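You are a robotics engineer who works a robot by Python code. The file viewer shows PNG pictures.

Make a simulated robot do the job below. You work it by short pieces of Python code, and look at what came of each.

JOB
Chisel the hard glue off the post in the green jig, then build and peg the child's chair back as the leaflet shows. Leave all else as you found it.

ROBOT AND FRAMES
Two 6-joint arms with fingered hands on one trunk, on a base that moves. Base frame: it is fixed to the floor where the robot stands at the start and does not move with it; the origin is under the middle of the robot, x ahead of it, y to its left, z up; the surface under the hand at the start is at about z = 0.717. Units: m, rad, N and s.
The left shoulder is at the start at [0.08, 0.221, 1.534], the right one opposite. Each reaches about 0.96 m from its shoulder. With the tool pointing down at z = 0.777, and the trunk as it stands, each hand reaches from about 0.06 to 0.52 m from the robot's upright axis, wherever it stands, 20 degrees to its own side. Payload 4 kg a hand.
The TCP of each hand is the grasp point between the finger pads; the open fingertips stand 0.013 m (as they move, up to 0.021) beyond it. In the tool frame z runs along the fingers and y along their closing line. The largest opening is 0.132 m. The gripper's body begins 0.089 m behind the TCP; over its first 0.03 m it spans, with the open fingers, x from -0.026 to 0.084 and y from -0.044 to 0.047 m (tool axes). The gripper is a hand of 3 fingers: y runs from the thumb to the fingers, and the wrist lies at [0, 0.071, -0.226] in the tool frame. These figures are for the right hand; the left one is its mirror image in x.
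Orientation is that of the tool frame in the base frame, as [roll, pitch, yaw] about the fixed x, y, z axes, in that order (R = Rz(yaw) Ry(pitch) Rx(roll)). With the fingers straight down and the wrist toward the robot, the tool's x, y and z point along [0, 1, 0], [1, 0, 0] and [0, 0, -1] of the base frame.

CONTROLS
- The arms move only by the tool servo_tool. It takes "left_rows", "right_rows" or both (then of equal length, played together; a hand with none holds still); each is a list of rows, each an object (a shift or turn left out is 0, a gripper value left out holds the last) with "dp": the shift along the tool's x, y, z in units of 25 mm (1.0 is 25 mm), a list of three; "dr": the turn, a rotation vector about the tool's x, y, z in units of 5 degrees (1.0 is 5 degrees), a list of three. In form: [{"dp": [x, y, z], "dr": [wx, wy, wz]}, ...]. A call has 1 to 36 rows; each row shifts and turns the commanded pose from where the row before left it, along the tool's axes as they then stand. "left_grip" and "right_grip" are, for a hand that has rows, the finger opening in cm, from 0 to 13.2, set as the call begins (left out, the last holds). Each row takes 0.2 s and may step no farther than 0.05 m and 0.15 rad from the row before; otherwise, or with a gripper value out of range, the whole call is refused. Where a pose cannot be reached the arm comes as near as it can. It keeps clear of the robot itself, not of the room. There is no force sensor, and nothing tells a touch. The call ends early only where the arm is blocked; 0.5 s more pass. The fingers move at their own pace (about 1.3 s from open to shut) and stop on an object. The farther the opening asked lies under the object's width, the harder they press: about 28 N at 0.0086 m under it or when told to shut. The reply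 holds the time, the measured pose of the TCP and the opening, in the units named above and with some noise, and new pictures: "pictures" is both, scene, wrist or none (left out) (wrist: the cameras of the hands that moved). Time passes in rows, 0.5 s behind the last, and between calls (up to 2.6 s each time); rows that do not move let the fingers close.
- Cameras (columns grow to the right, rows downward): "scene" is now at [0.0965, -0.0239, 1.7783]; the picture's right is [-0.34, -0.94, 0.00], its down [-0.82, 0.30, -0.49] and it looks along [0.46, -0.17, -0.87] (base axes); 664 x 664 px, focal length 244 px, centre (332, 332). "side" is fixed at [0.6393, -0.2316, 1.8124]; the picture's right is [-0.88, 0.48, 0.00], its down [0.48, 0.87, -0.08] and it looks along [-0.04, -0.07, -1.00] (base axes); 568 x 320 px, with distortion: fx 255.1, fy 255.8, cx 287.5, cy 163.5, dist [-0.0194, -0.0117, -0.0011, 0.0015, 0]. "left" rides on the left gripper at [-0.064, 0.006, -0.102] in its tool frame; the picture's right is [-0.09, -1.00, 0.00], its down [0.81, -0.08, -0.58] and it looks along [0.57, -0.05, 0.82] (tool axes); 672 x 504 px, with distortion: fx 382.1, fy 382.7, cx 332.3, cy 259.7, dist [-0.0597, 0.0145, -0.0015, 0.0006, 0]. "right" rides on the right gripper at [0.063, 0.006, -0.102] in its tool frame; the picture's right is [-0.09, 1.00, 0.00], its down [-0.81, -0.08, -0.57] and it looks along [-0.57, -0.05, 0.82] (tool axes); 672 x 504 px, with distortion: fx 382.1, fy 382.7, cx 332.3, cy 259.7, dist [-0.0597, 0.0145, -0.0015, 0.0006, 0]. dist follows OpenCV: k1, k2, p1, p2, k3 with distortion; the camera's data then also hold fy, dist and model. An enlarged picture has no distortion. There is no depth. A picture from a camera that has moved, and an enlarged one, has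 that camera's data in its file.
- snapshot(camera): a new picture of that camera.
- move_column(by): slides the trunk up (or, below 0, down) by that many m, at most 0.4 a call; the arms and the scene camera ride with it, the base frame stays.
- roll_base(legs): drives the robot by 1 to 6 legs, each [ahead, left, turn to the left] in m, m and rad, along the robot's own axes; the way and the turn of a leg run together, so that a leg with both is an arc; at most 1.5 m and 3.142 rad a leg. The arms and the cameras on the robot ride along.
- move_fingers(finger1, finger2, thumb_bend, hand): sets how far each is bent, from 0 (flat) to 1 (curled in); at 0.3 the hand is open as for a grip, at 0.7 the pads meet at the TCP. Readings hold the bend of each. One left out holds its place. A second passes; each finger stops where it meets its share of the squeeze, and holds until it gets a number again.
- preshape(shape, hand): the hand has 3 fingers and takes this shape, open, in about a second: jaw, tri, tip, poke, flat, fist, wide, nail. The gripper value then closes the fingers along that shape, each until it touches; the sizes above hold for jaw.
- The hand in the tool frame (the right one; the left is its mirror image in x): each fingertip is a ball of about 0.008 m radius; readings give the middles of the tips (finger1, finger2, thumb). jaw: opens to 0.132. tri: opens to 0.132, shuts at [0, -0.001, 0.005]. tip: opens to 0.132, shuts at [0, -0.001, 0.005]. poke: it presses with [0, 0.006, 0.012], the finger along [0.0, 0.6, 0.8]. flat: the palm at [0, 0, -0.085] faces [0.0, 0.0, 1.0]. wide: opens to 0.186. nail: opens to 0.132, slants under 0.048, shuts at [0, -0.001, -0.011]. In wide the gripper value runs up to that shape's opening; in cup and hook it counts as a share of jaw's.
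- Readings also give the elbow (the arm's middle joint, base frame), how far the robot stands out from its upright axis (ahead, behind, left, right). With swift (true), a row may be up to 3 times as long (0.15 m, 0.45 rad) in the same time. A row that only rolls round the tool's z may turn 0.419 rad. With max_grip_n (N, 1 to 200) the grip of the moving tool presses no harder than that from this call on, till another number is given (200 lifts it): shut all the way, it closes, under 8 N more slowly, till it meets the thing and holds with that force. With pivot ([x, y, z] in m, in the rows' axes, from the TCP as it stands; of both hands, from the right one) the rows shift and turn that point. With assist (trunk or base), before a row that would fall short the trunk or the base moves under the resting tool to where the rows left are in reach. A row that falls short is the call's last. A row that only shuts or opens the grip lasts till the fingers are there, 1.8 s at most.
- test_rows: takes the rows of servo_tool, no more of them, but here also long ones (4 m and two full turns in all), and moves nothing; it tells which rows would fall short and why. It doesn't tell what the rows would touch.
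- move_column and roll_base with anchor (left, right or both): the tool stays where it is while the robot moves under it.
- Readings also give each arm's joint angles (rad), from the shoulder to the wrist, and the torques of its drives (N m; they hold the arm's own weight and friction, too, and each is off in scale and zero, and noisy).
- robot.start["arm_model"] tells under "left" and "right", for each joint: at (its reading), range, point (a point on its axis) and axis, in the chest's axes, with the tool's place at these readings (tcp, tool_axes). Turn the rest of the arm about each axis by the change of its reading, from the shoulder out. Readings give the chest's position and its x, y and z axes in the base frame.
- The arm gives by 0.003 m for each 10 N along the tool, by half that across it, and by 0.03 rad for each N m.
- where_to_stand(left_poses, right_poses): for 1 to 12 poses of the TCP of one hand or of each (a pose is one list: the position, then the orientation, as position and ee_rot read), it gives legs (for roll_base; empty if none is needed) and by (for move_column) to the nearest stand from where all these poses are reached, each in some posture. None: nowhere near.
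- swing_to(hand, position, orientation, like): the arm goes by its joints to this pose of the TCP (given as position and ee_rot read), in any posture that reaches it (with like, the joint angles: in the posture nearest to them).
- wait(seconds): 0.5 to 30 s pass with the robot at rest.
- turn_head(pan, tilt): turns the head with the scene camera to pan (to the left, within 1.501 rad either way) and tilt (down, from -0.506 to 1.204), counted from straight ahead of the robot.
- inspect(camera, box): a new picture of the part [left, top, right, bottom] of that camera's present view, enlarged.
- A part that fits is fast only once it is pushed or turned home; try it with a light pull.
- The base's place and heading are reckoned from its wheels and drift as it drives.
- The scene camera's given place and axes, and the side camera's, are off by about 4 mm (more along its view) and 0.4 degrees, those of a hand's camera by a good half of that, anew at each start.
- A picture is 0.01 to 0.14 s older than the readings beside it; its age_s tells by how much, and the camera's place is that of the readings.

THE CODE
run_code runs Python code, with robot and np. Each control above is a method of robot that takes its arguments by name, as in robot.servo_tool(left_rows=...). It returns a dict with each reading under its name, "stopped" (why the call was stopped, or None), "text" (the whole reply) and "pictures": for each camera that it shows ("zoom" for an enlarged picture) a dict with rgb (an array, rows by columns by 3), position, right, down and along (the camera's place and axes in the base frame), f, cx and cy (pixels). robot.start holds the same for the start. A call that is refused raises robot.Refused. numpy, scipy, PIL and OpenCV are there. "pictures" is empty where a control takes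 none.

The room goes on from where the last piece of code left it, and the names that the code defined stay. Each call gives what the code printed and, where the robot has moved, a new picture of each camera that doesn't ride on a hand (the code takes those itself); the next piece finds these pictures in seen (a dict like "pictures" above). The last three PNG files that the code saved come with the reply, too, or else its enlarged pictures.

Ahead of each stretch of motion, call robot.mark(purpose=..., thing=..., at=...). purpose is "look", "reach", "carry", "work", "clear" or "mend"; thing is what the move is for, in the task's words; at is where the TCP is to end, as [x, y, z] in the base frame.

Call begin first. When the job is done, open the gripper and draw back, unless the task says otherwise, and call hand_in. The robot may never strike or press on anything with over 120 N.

Request:
begin()

```text
The code runs in /workdir/runs/start0.
t: 0.0
left_position: [0.4113, 0.0634, 0.83]
left_ee_rot: [-3.139, 0.001, 1.569]
left_width: 0.1318
left_shape: jaw
left_bend: [0.3, 0.3, 0.3]
left_fingertips: [[-0.0121, 0.0737, 0.0043], [0.012, 0.0741, 0.0052], [0.0006, -0.0749, 0.0042]]
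left_joint angles: [-0.374, 0.182, 0.0, 1.159, 0.26, -1.99, 0.4]
left_joint torques: [-0.33, 8.78, 1.24, 8.33, 0.13, -0.23, 0.11]
left_elbow: [0.1787, 0.1835, 1.1753]
right_position: [0.4402, -0.3548, 0.8292]
right_ee_rot: [-3.139, -0.001, 1.57]
right_width: 0.1319
right_shape: jaw
right_bend: [0.3, 0.3, 0.3]
right_fingertips: [[0.0121, 0.0741, 0.005], [-0.0121, 0.0737, 0.0047], [-0.0005, -0.0757, 0.0044]]
right_joint angles: [0.304, 0.248, 0.0, 1.068, -0.211, -1.981, -0.321]
right_joint torques: [0.58, 12.44, -1.11, 6.91, -0.1, -0.38, 0.03]
right_elbow: [0.2035, -0.2584, 1.1782]
trunk travel left (down, up): [-0.786, 0.054]
robot x, y, heading: [0.0019, 0.0009, 0.002]
stands out: [0.575, 0.29, 0.313, 0.405]
chest position: [0.004, -0.0004, 1.5339]
chest axes: [[1.0, 0.0, -0.0022], [0.0, 1.0, 0.0007], [0.0022, -0.0007, 1.0]]
head pan, tilt: [-0.349, 1.059]
at 0 s; pictures: scene, side
```

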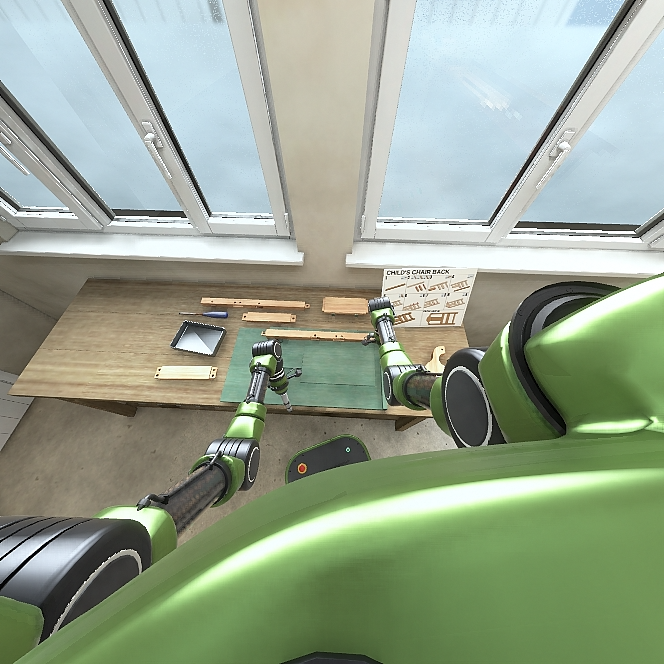

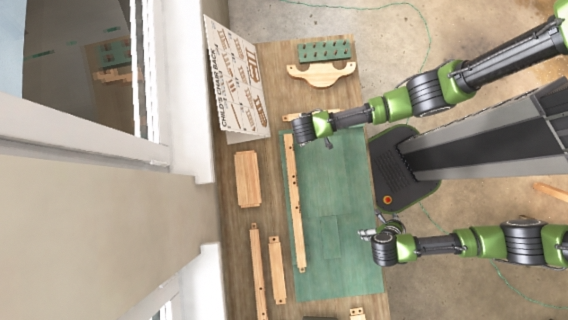

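```python
import numpy as np
from PIL import Image
print(robot.start.keys())
print(robot.start['arm_model'])
r=robot.inspect(camera='scene',box=[372,250,488,340])
print(r['text'])
Image.fromarray(r['pictures']['zoom']['rgb']).save('a.png')
r=robot.inspect(camera='side',box=[190,5,290,150])
Image.fromarray(r['pictures']['zoom']['rgb']).save('b.png')
r=robot.inspect(camera='scene',box=[140,270,460,430])
Image.fromarray(r['pictures']['zoom']['rgb']).save('c.png')
print({k:(v if k!='rgb' else v.shape) for k,v in r['pictures']['zoom'].items()})
```

```text
dict_keys(['stopped', 'text', 't', 'left_position', 'left_ee_rot', 'left_width', 'left_shape', 'left_bend', 'left_fingertips', 'left_joint angles', 'left_joint torques', 'left_elbow', 'right_position', 'right_ee_rot', 'right_width', 'right_shape', 'right_bend', 'right_fingertips', 'right_joint angles', 'right_joint torques', 'right_elbow', 'trunk travel left (down, up)', 'robot x, y, heading', 'stands out', 'chest position', 'chest axes', 'head pan, tilt', 'pictures', 'arm_model'])
{'left': {'at': [-0.37437, 0.18064, 0.0, 1.15942, 0.25988, -1.98915, 0.4002], 'range': [[-1.8675, 1.8675], [-1.15192, 2.16421], [0.0, 0.0], [0.03491, 2.56563], [-2.86234, 2.86234], [-2.00713, 2.00713], [-3.00197, 3.00197]], 'point': [[0.0764, 0.2219, 0.1038], [0.0766, 0.2219, 0.0002], [0.0957, 0.2144, -0.1105], [0.1749, 0.1833, -0.3617], [0.2661, 0.1475, -0.4234], [0.4769, 0.0647, -0.476], [0.4321, 0.0646, -0.5298]], 'axis': [[-0.0022, 0.0007, 1.0], [-0.3657, -0.9307, -0.0002], [0.0, 0.0, 0.0], [-0.3657, -0.9307, -0.0002], [-0.9066, 0.3562, 0.2263], [-0.2993, -0.9208, 0.2501], [0.6401, 0.0006, 0.7683]], 'slides': [False, False, False, False, False, False, False], 'tcp': [0.407, 0.0645, -0.7019], 'tool_axes': [[0.0, 1.0, -0.0007], [1.0, 0.0, 0.0036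], [0.0036, -0.0007, -1.0]]}, 'right': {'at': [0.30299, 0.24801, 0.0, 1.06762, -0.21031, -1.98165, -0.32027], 'range': [[-1.8675, 1.8675], [-1.15192, 2.16421], [0.0, 0.0], [0.03491, 2.56563], [-2.86234, 2.86234], [-2.00713, 2.00713], [-3.00197, 3.00197]], 'point': [[0.0764, -0.2197, 0.1041], [0.0766, -0.2198, 0.0005], [0.1032, -0.2281, -0.1085], [0.2003, -0.2585, -0.3534], [0.2924, -0.2873, -0.4176], [0.5073, -0.3545, -0.4757], [0.4625, -0.3545, -0.5295]], 'axis': [[0.0022, -0.0007, -1.0], [-0.2984, -0.9544, 0.0], [0.0, 0.0, 0.0], [-0.2984, -0.9544, 0.0], [0.9241, -0.2889, -0.2501], [-0.242, -0.949, 0.2022], [-0.6402, -0.0004, -0.7682]], 'slides': [False, False, False, False, False, False, False], 'tcp': [0.4374, -0.3546, -0.7016], 'tool_axes': [[0.0001, 1.0, -0.0006], [1.0, -0.0001, 0.0034], [0.0034, -0.0006, -1.0]]}}
5.72 times; it has an f, cx and cy of its own
{'position': array([ 0.0965, -0.0239,  1.7783]), 'right': array([-3.414e-01, -9.399e-01,  1.000e-04]), 'down': array([-0.8205,  0.298 , -0.4878]), 'along': array([ 0.4584, -0.1666, -0.873 ]), 'f': 506.9, 'cx': 398.4, 'cy': 294.6, 'age_s': 0.038, 'rgb': (664, 664, 3)}
at 0 s; pictures: a.png, b.png, c.png
```

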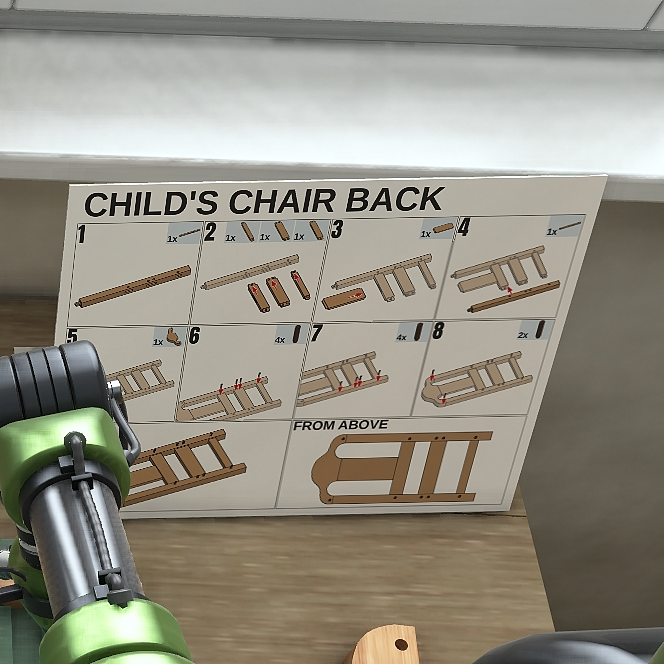

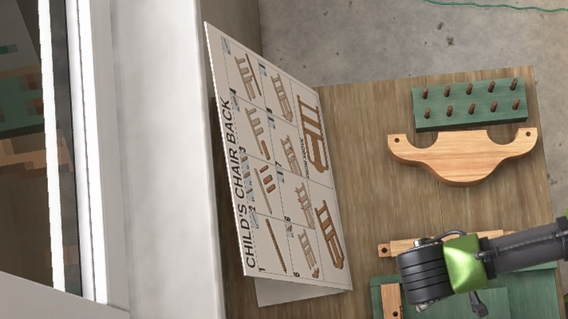

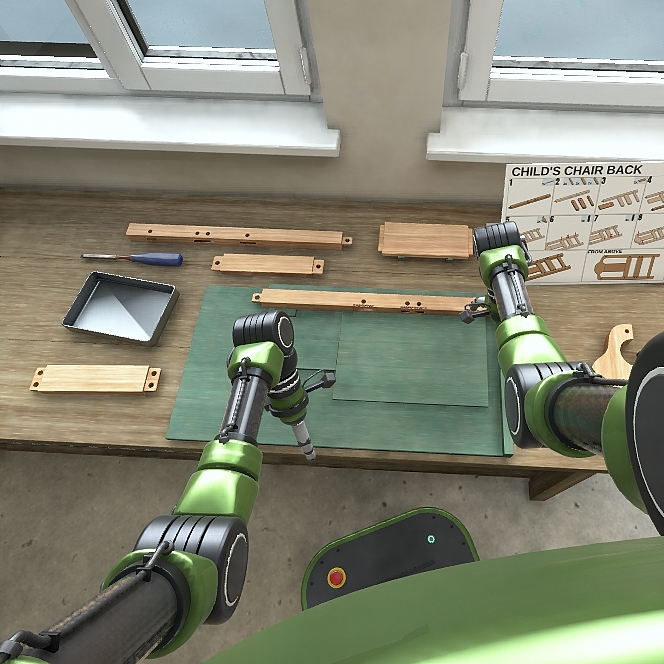

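```python
def zoom(cam,box,name,scale=1):
    r=robot.inspect(camera=cam,box=box)
    p=r['pictures']['zoom']
    im=Image.fromarray(p['rgb'])
    if scale!=1: im=im.resize((int(im.width*scale),int(im.height*scale)),Image.LANCZOS)
    im.save(name)
    return p
zoom('scene',[382,278,432,328],'a.png',1.5)
zoom('scene',[424,276,476,328],'b.png',1.5)
zoom('scene',[255,310,385,365],'c.png',1.5)
```

```text
at 0 s; pictures: a.png, b.png, c.png
```

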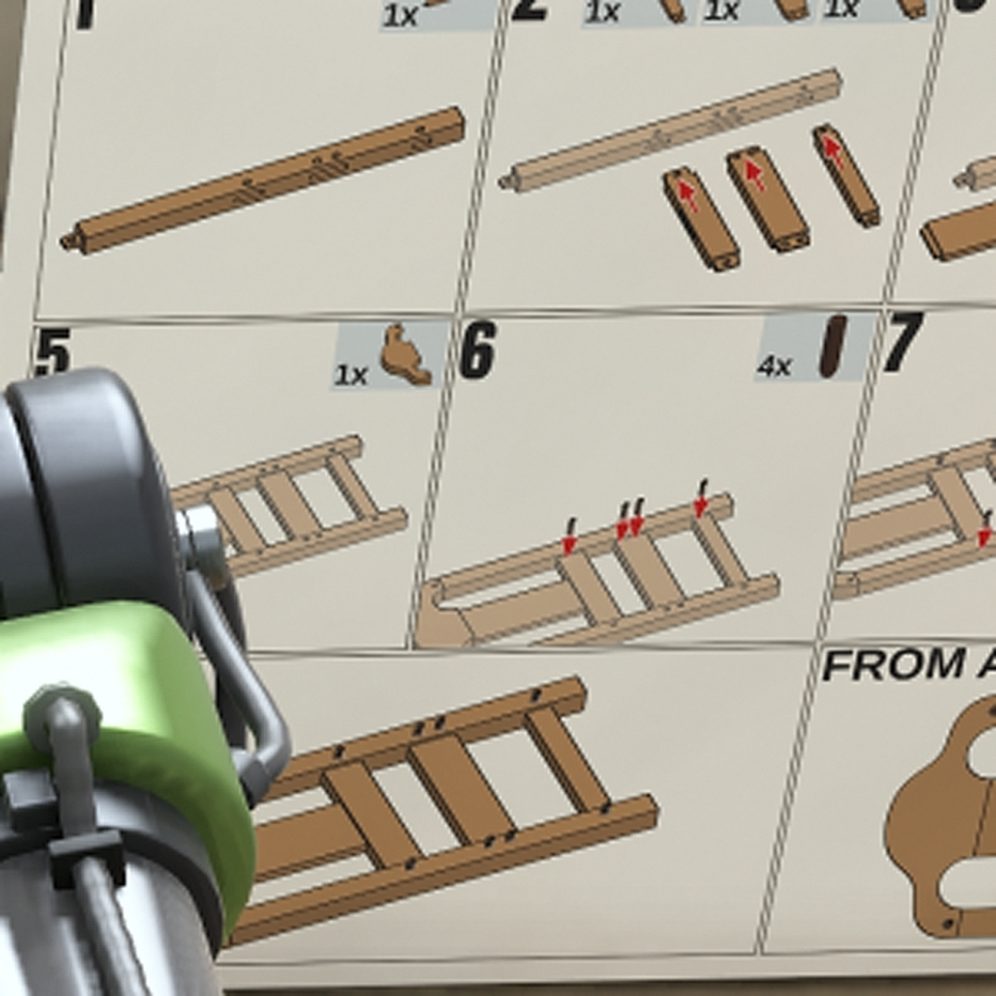

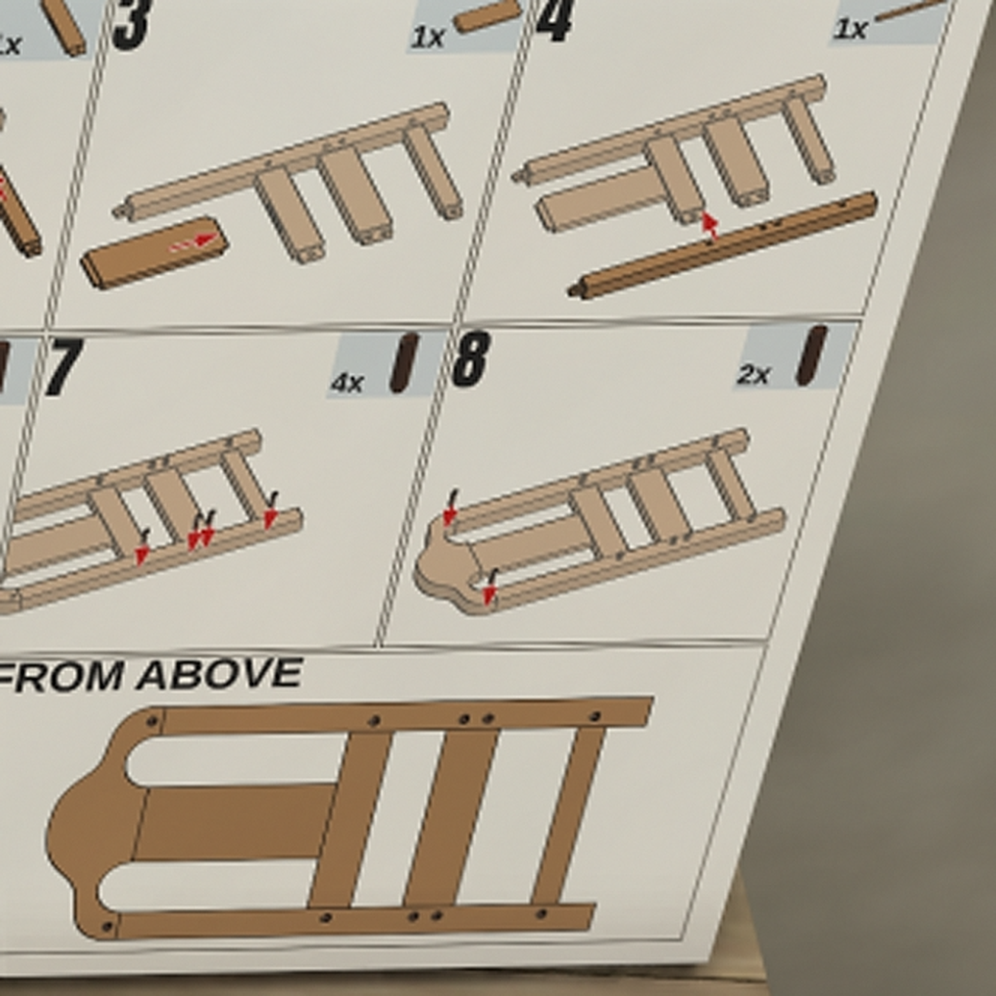

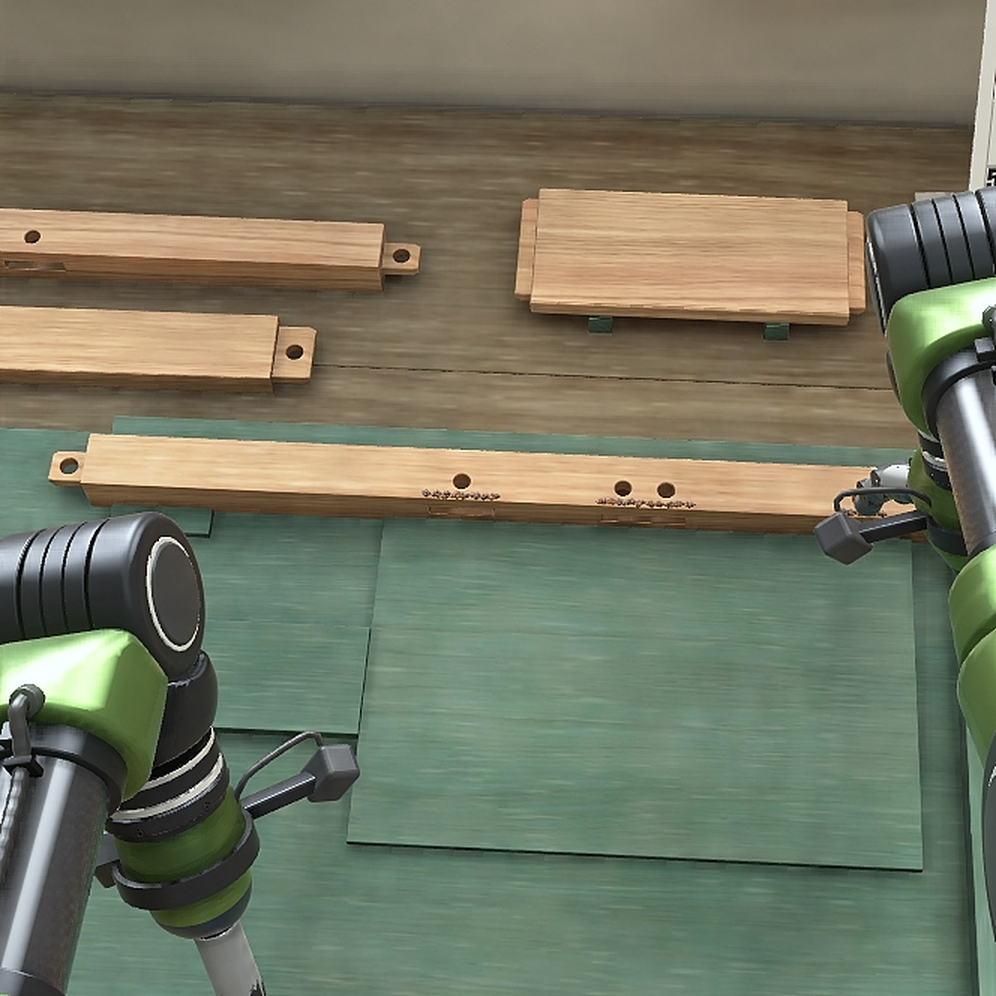

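```python
def snap(cam,name=None,scale=1):
    r=robot.snapshot(camera=cam)
    p=r['pictures'][cam]
    if name:
        im=Image.fromarray(p['rgb'])
        if scale!=1: im=im.resize((int(im.width*scale),int(im.height*scale)),Image.LANCZOS)
        im.save(name)
    return p
pl=snap('left','a.png',1.5); pr=snap('right','b.png',1.5)
print({k:(v if k!='rgb' else v.shape) for k,v in pl.items()})
print({k:(v if k!='rgb' else v.shape) for k,v in pr.items()})
ps=snap('side')
print({k:(v if k!='rgb' else v.shape) for k,v in ps.items()})
p=zoom('side',[210,110,400,320],'c.png',2)
print({k:(v if k!='rgb' else v.shape) for k,v in p.items()})
```

```text
{'position': array([ 4.166e-01, -1.000e-04,  9.307e-01]), 'right': array([-9.957e-01, -9.250e-02,  8.000e-04]), 'down': array([-0.0752,  0.814 ,  0.576 ]), 'along': array([-0.054 ,  0.5734, -0.8175]), 'f': 382.1, 'cx': 332.3, 'cy': 259.7, 'fy': 382.7, 'dist': array([-0.0597,  0.0145, -0.0015,  0.0006,  0.    ]), 'model': 'radial', 'age_s': 0.042, 'rgb': (504, 672, 3)}
{'position': array([ 0.4482, -0.2934,  0.9313]), 'right': array([ 9.955e-01, -9.530e-02, -8.000e-04]), 'down': array([-0.0775, -0.8142,  0.5755]), 'along': array([-0.0555, -0.5728, -0.8179]), 'f': 382.1, 'cx': 332.3, 'cy': 259.7, 'fy': 382.7, 'dist': array([-0.0597,  0.0145, -0.0015,  0.0006,  0.    ]), 'model': 'radial', 'age_s': 0.043, 'rgb': (504, 672, 3)}
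{'position': array([ 0.6393, -0.2316,  1.8124]), 'right': array([-0.8757,  0.4828,  0.    ]), 'down': array([ 0.4811,  0.8726, -0.0849]), 'along': array([-0.041 , -0.0743, -0.9964]), 'f': 255.1, 'cx': 287.5, 'cy': 163.5, 'fy': 255.8, 'dist': array([-0.0194, -0.0117, -0.0011,  0.0015,  0.    ]), 'model': 'radial', 'age_s': 0.047, 'rgb': (320, 568, 3)}
{'position': array([ 0.6393, -0.2316,  1.8124]), 'right': array([-0.8757,  0.4828,  0.    ]), 'down': array([ 0.4811,  0.8726, -0.0849]), 'along': array([-0.041 , -0.0743, -0.9964]), 'f': 383.6, 'cx': 257.4, 'cy': 80.3, 'age_s': 0.047, 'rgb': (319, 568, 3)}
at 0 s; pictures: a.png, b.png, c.png
```

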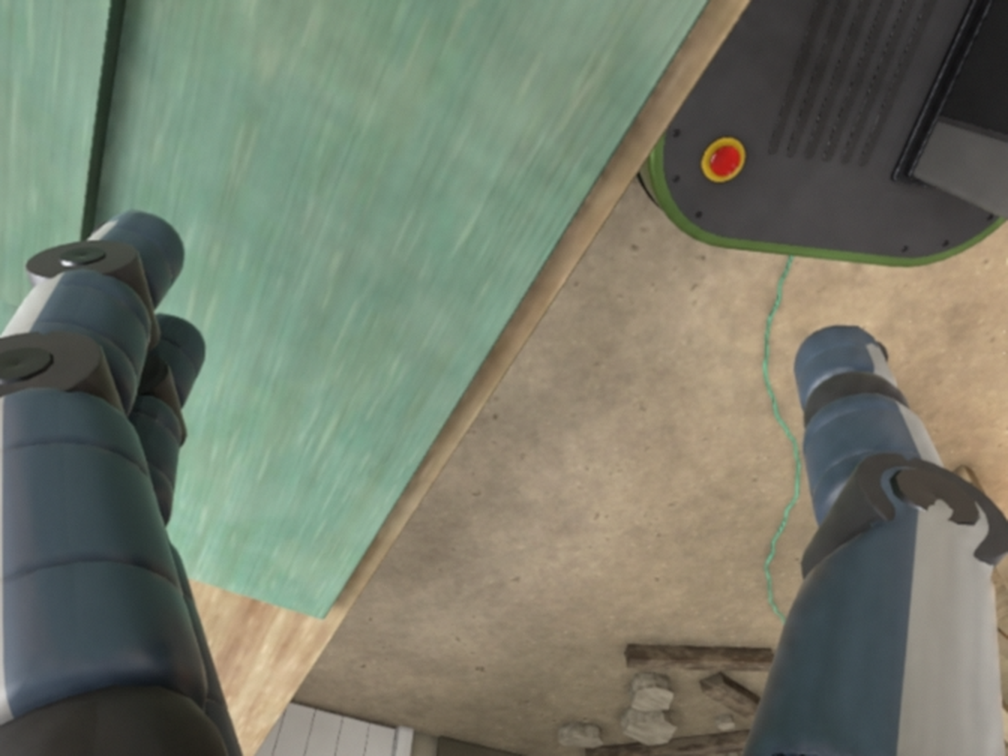

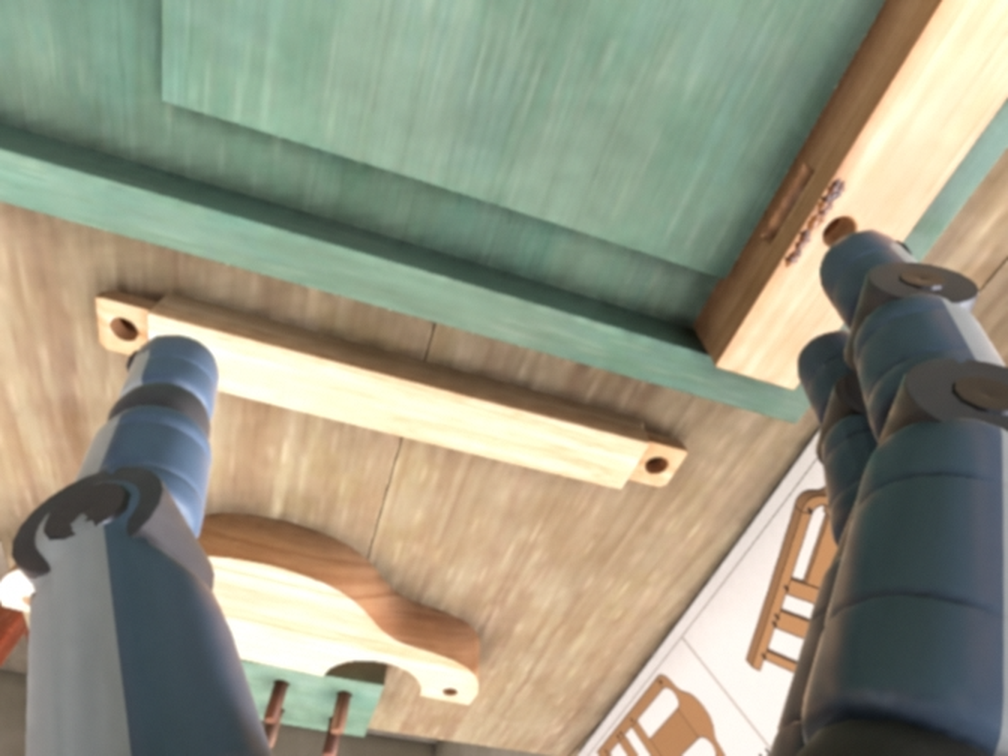

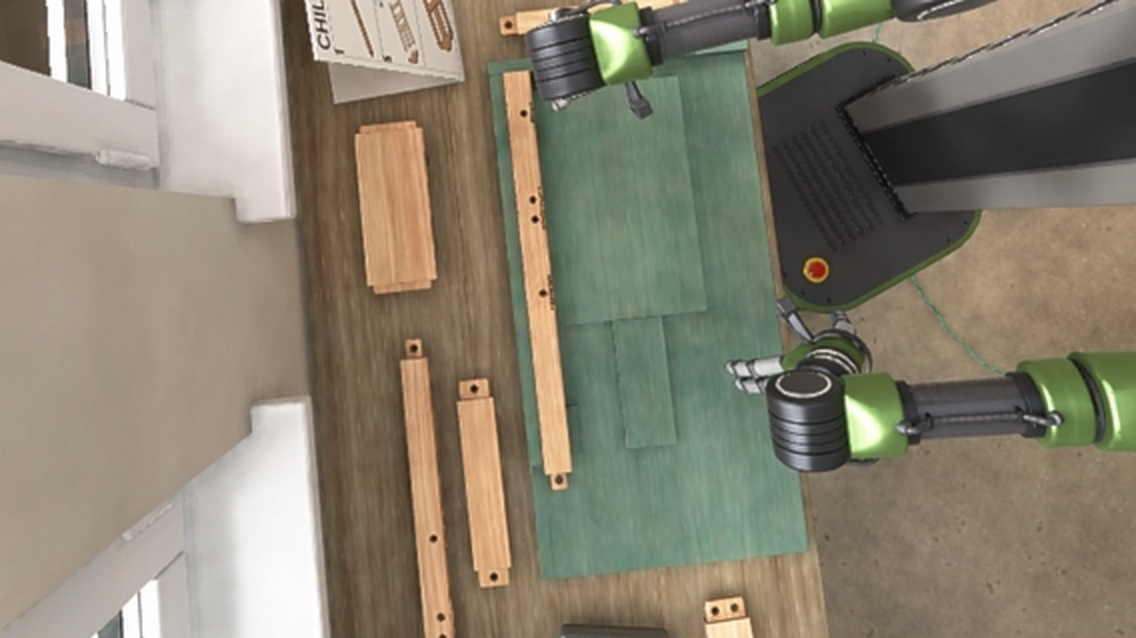

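```python
import cv2
from scipy.spatial.transform import Rotation as Rot
np.set_printoptions(precision=4,suppress=True,linewidth=160)
def camR(p):
    R=np.stack([p['right'],p['down'],p['along']],1).astype(float)
    u,s,vt=np.linalg.svd(R); return u@vt
def proj(p,X):
    X=np.asarray(X,float); sh=X.shape[:-1]; X=X.reshape(-1,3)
    c=(X-p['position'])@camR(p)
    x=c[:,0]/c[:,2]; y=c[:,1]/c[:,2]
    if 'dist' in p:
        k1,k2,p1,p2,k3=p['dist']; r2=x*x+y*y
        rad=1+k1*r2+k2*r2*r2+k3*r2**3
        x,y=x*rad+2*p1*x*y+p2*(r2+2*x*x), y*rad+p1*(r2+2*y*y)+2*p2*x*y
    u=p['f']*x+p['cx']; v=p.get('fy',p['f'])*y+p['cy']
    u=np.where(c[:,2]>0,u,-1e4)
    return np.stack([u,v],1).reshape(sh+(2,))
def ray(p,u,v):
    x=(u-p['cx'])/p['f']; y=(v-p['cy'])/p.get('fy',p['f'])
    if 'dist' in p:
        k1,k2,p1,p2,k3=p['dist']; x0,y0=x,y
        for i in range(20):
            r2=x*x+y*y; rad=1+k1*r2+k2*r2*r2+k3*r2**3
            x,y=(x0-(2*p1*x*y+p2*(r2+2*x*x)))/rad,(y0-(p1*(r2+2*y*y)+2*p2*x*y))/rad
    d=camR(p)@np.array([x,y,1.]); return d/np.linalg.norm(d)
def unproj(p,u,v,z):
    d=ray(p,u,v); o=np.array(p['position']); return o+d*(z-o[2])/d[2]
def tri(obs):
    A=np.zeros((3,3)); b=np.zeros(3)
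    for p,u,v in obs:
        d=ray(p,u,v); M=np.eye(3)-np.outer(d,d); A+=M; b+=M@p['position']
    X=np.linalg.solve(A,b)
    return X,[np.round(proj(p,X)-[u,v],1) for p,u,v in obs]
P1=zoom('scene',[255,310,385,365],'c.png',1.5)
print({k:(v if k!='rgb' else v.shape) for k,v in P1.items()})
P2=zoom('side',[262,125,342,200],'a.png',2)
P3=zoom('side',[262,190,362,290],'b.png',2)
for (u,v) in [(462,481),(623,488),(666,490),(68,465)]:
    print(unproj(P1,u/1.5,v/1.5,0.745))
```

```text
{'position': array([ 0.0965, -0.0239,  1.7783]), 'right': array([-0.3414, -0.9399,  0.0001]), 'down': array([-0.8205,  0.298 , -0.4878]), 'along': array([ 0.4584, -0.1666, -0.873 ]), 'f': 1247.8, 'cx': 393.3, 'cy': 303.9, 'age_s': 0.038, 'rgb': (664, 664, 3)}
[ 0.6495 -0.1394  0.745 ]
[ 0.6104 -0.2327  0.745 ]
[ 0.5999 -0.2575  0.745 ]
[0.7453 0.0905 0.745 ]
at 0 s; pictures: c.png, a.png, b.png
```

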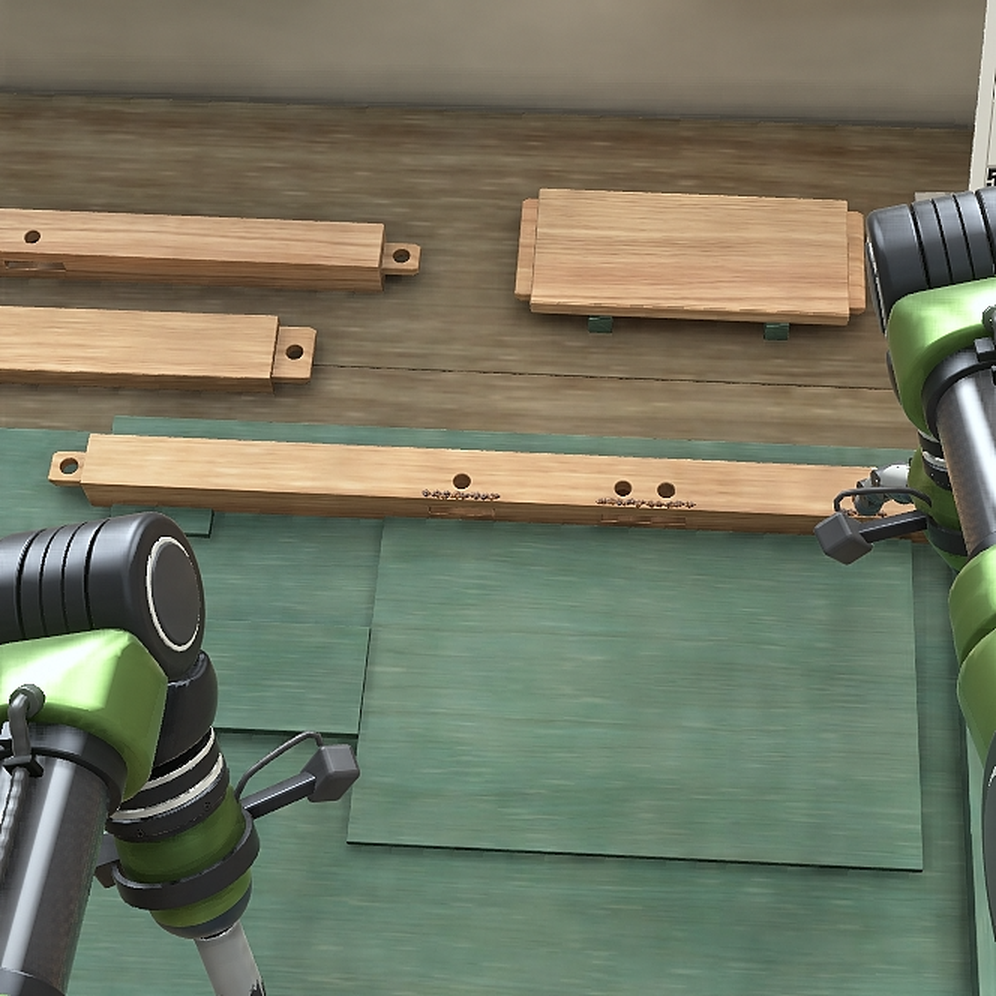

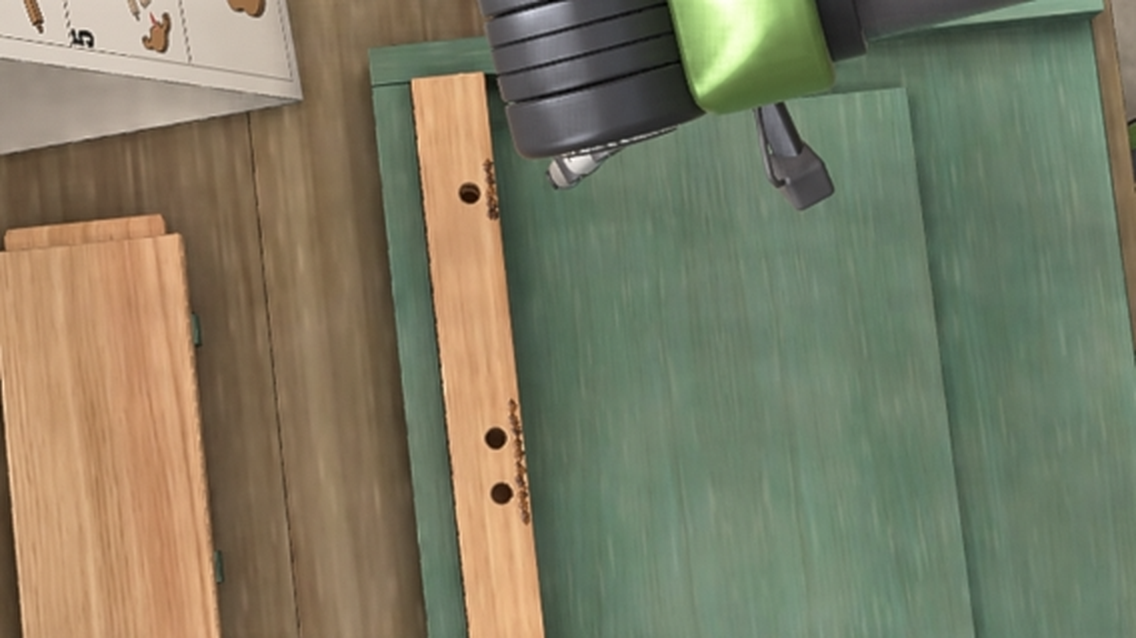

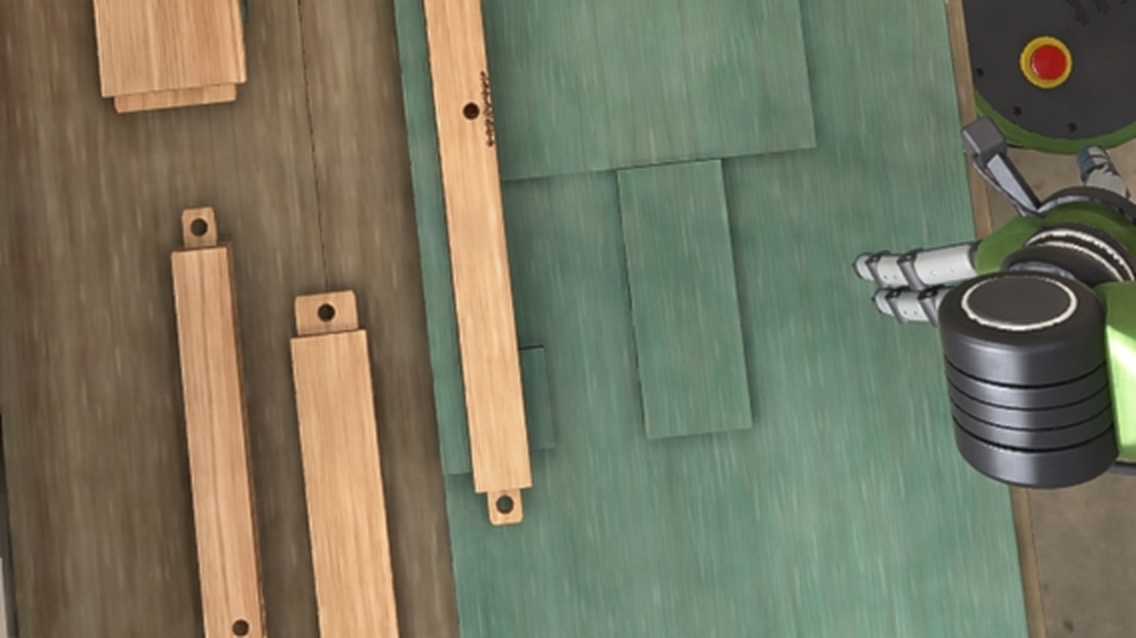

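```python
def o(p,u,v,s): return (p,(u+0.5)/s-0.5,(v+0.5)/s-0.5)
H={}
H['h1']=tri([o(P1,462,481,1.5),o(P3,471,111,2)])
H['h2']=tri([o(P1,623,488,1.5),o(P2,501,493,2)])
H['h3']=tri([o(P1,666,490,1.5),o(P2,495,438,2)])
H['h4']=tri([o(pr,841,231,1.5),o(P2,469,193,2)])
H['ten']=tri([o(P1,68,465,1.5),o(P3,505,504,2)])
H['padcorner']=tri([o(P1,348,842,1.5),o(P3,815,148,2)])
H['padcorner2']=tri([o(P1,922,869,1.5),o(P2,904,88,2)])
H['padcorner2r']=tri([o(pr,163,98,1.5),o(P2,904,88,2)])
H['padcorner2r1']=tri([o(pr,163,98,1.5),o(P1,922,869,1.5)])
H['post2ten']=tri([o(P1,401,256,1.5),o(P3,199,227,2)])
H['post2h1']=tri([o(P1,32,236,1.5),o(P3,240,627,2)])
H['railten']=tri([o(P1,294,351,1.5),o(P3,326,313,2)])
H['splat_c']=tri([o(P1,531,303,1.5),o(P3,245,81,2)])
H['postend']=tri([o(pr,716,365,1.5),o(P2,484,73,2)])
for k,v in H.items(): print(k,v)
d=H['ten'][0]-H['h3'][0]; print(np.degrees(np.arctan2(d[1],d[0])))
```

```text
h1 (array([ 0.6489, -0.1361,  0.749 ]), [array([-3.3, -0.2]), array([-0.3, -2.4])])
h2 (array([ 0.6096, -0.2294,  0.7488]), [array([-2.8, -0.1]), array([-0.4, -2.7])])
h3 (array([ 0.5992, -0.2542,  0.7486]), [array([-2.8, -0. ]), array([-0.3, -2.6])])
h4 (array([ 0.5526, -0.3645,  0.7537]), [array([ 1.7, -3.1]), array([-0.2, -1.6])])
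ten (array([0.7515, 0.0944, 0.7382]), [array([-3.5, -0.5]), array([-0.4, -2.7])])
padcorner (array([ 0.4599, -0.0024,  0.7218]), [array([-4.6, -0.3]), array([-0.6, -3. ])])
padcorner2 (array([ 0.3305, -0.3094,  0.7237]), [array([-2.7,  0. ]), array([-0.2, -2.2])])
padcorner2r (array([ 0.3293, -0.3092,  0.7158]), [array([-1. , -2.7]), array([-0.7, -1.1])])
padcorner2r1 (array([ 0.3309, -0.3114,  0.7196]), [array([0.1, 2.7]), array([-1.5,  0.2])])
post2ten (array([ 0.844 , -0.1542,  0.7235]), [array([-2.9, -0.3]), array([-0.2, -2.3])])
post2h1 (array([0.9378, 0.0797, 0.736 ]), [array([-3.3, -0.7]), array([-0.2, -2.9])])
railten (array([ 0.7975, -0.0642,  0.7194]), [array([-3.3, -0.4]), array([-0.3, -2.6])])
splat_c (array([ 0.7707, -0.2237,  0.7328]), [array([-2.8, -0.1]), array([-0.2, -2.1])])
postend (array([ 0.5173, -0.4123,  0.7554]), [array([ 1.3, -1.4]), array([ 0.3, -1. ])])
66.40616242638286
at 0 s; pictures: none, as the robot has not moved
```

```python
from PIL import ImageDraw
TH=np.radians(-22.7)
def RT():
    c,s=np.cos(TH),np.sin(TH); return np.array([[c,-s,0],[s,c,0],[0,0,1.]])
def T2B(X): return np.asarray(X,float)@RT().T
def B2T(X): return np.asarray(X,float)@RT()
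def ortho(ps,a0,a1,b0,b1,z,res,name=None,grid=0.05,marks=None):
    # image: up = +a, left = +b
    W=int(round((b1-b0)/res)); Hh=int(round((a1-a0)/res))
    bb,aa=np.meshgrid(b1-(np.arange(W)+.5)*res,a1-(np.arange(Hh)+.5)*res)
    X=T2B(np.stack([aa,bb,np.full_like(aa,z)],-1))
    out=np.zeros((Hh,W,3),np.uint8)
    if isinstance(ps,dict): ps=[ps]
    for p in ps:
        uv=proj(p,X).astype(np.float32); h,w=p['rgb'].shape[:2]
        m=(uv[...,0]>=0)&(uv[...,0]<=w-1)&(uv[...,1]>=0)&(uv[...,1]<=h-1)
        if 'dist' in p:
            c=(X-p['position'])@camR(p); m&=(np.hypot(c[...,0],c[...,1])/c[...,2]<1.5)
        im=cv2.remap(np.ascontiguousarray(p['rgb']),uv[...,0],uv[...,1],cv2.INTER_CUBIC)
        out[m]=im[m]
    im=Image.fromarray(out); dr=ImageDraw.Draw(im,'RGBA')
    if grid:
        for a in np.arange(np.ceil(a0/grid-1e-9)*grid,a1,grid):
            y=(a1-a)/res; dr.line([(0,y),(W,y)],fill=(255,255,0,60)); dr.text((2,y-11),'%.3f'%a,fill=(255,255,0,255))
        for b in np.arange(np.ceil(b0/grid-1e-9)*grid,b1,grid):
            x=(b1-b)/res; dr.line([(x,0),(x,Hh)],fill=(255,255,0,60)); dr.text((x+2,2),'%.3f'%b,fill=(255,255,0,255))
    if marks is not None:
        for m in marks:
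            x=(b1-m[1])/res; y=(a1-m[0])/res
            dr.line([(x-6,y),(x+6,y)],fill=(0,255,255,255)); dr.line([(x,y-6),(x,y+6)],fill=(0,255,255,255))
    if name: im.save(name)
    return out
def tiles(cam,x0,x1,y0,y1,w,h):
    out=[]
    for x in np.arange(x0,x1,w*0.9):
        for y in np.arange(y0,y1,h*0.9):
            W,Hh=(568,320) if cam=='side' else ((664,664) if cam=='scene' else (672,504))
            xx=min(x,W-w); yy=min(y,Hh-h)
            out.append(robot.inspect(camera=cam,box=[int(xx),int(yy),int(xx+w),int(yy+h)])['pictures']['zoom'])
    return out
S0=tiles('side',215,395,25,320,96,54)
C0=tiles('scene',130,490,275,425,110,110)
print(len(S0),len(C0))
ortho(S0,0.33,0.98,-0.62,0.62,0.72,0.0008,'a.png')
ortho(C0,0.33,0.98,-0.45,0.9,0.72,0.0008,'b.png')
for k,v in H.items(): print(k,B2T(v[0]))
```

```text
21 8
h1 [0.6512 0.1249 0.749 ]
h2 [0.6509 0.0237 0.7488]
h3 [ 0.6509 -0.0033  0.7486]
h4 [ 0.6505 -0.123   0.7537]
ten [0.6568 0.3771 0.7382]
padcorner [0.4252 0.1753 0.7218]
padcorner2 [ 0.4243 -0.1579  0.7237]
padcorner2r [ 0.4231 -0.1582  0.7158]
padcorner2r1 [ 0.4255 -0.1596  0.7196]
post2ten [0.8381 0.1835 0.7235]
post2h1 [0.8344 0.4354 0.736 ]
railten [0.7605 0.2485 0.7194]
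splat_c [0.7974 0.091  0.7328]
postend [ 0.6364 -0.1807  0.7554]
at 0 s; pictures: a.png, b.png
```

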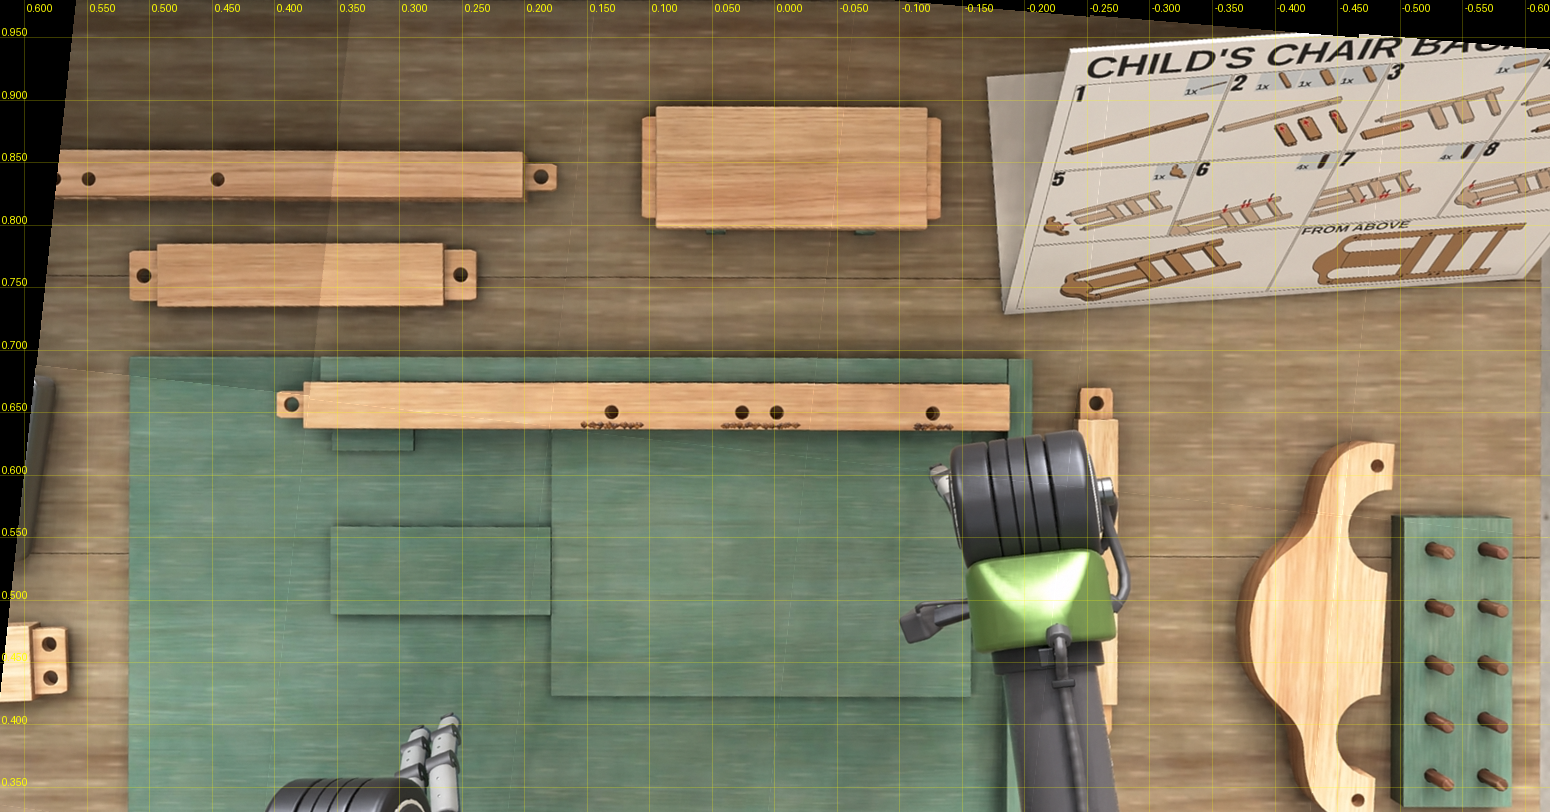

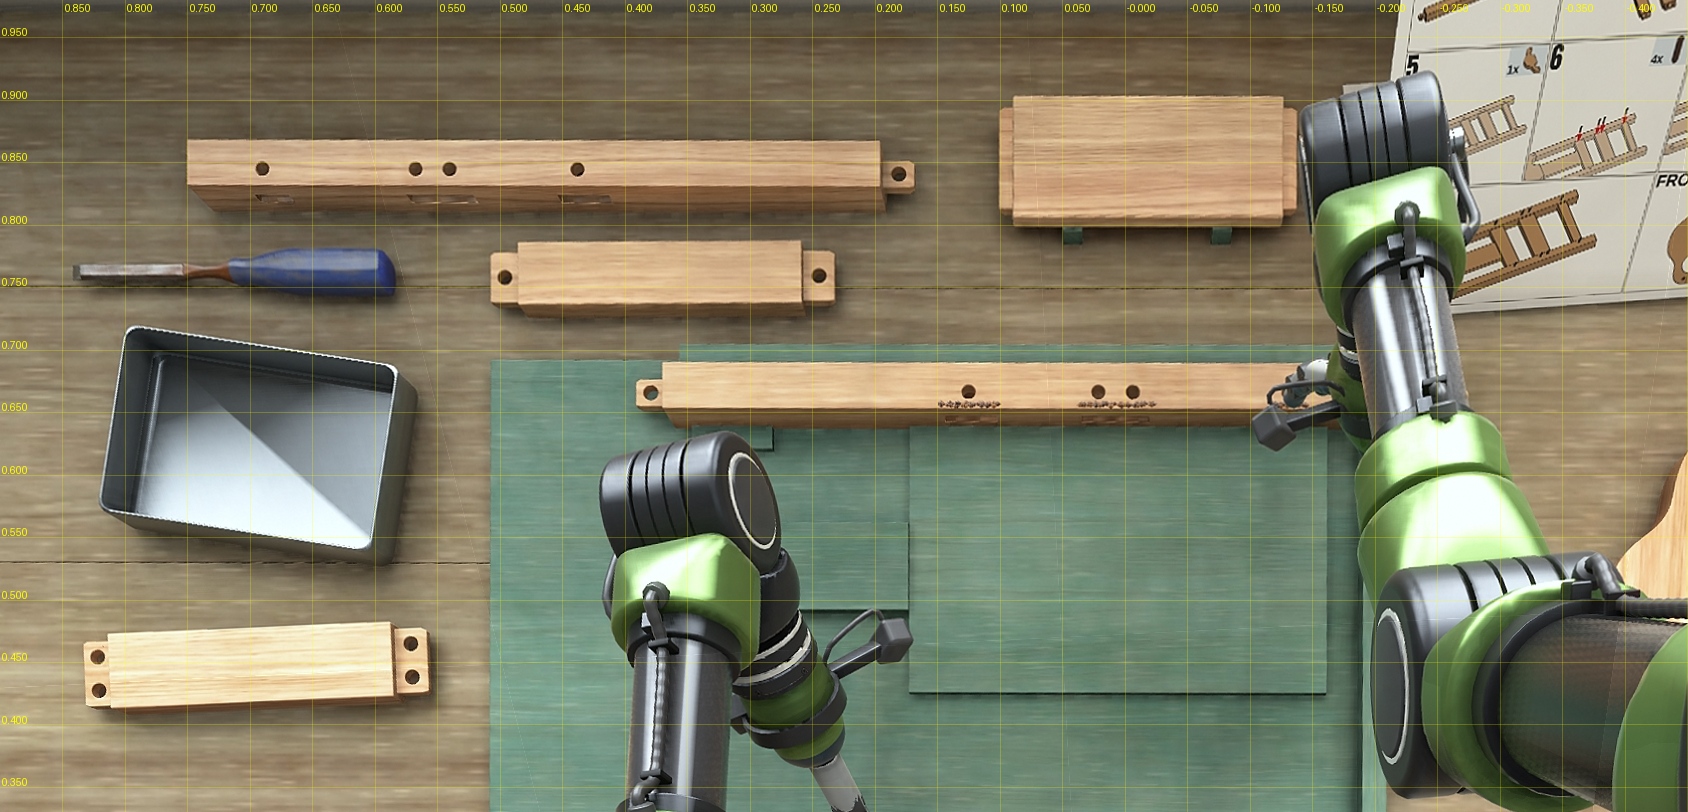

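```python
Pch=zoom('scene',[176,295,232,330],'a.png',1.5)
Pg=zoom('right',[490,80,600,200],'b.png',1.5)
Ppeg=zoom('side',[280,32,366,92],'c.png',2)
```

```text
at 0 s; pictures: a.png, b.png, c.png
```

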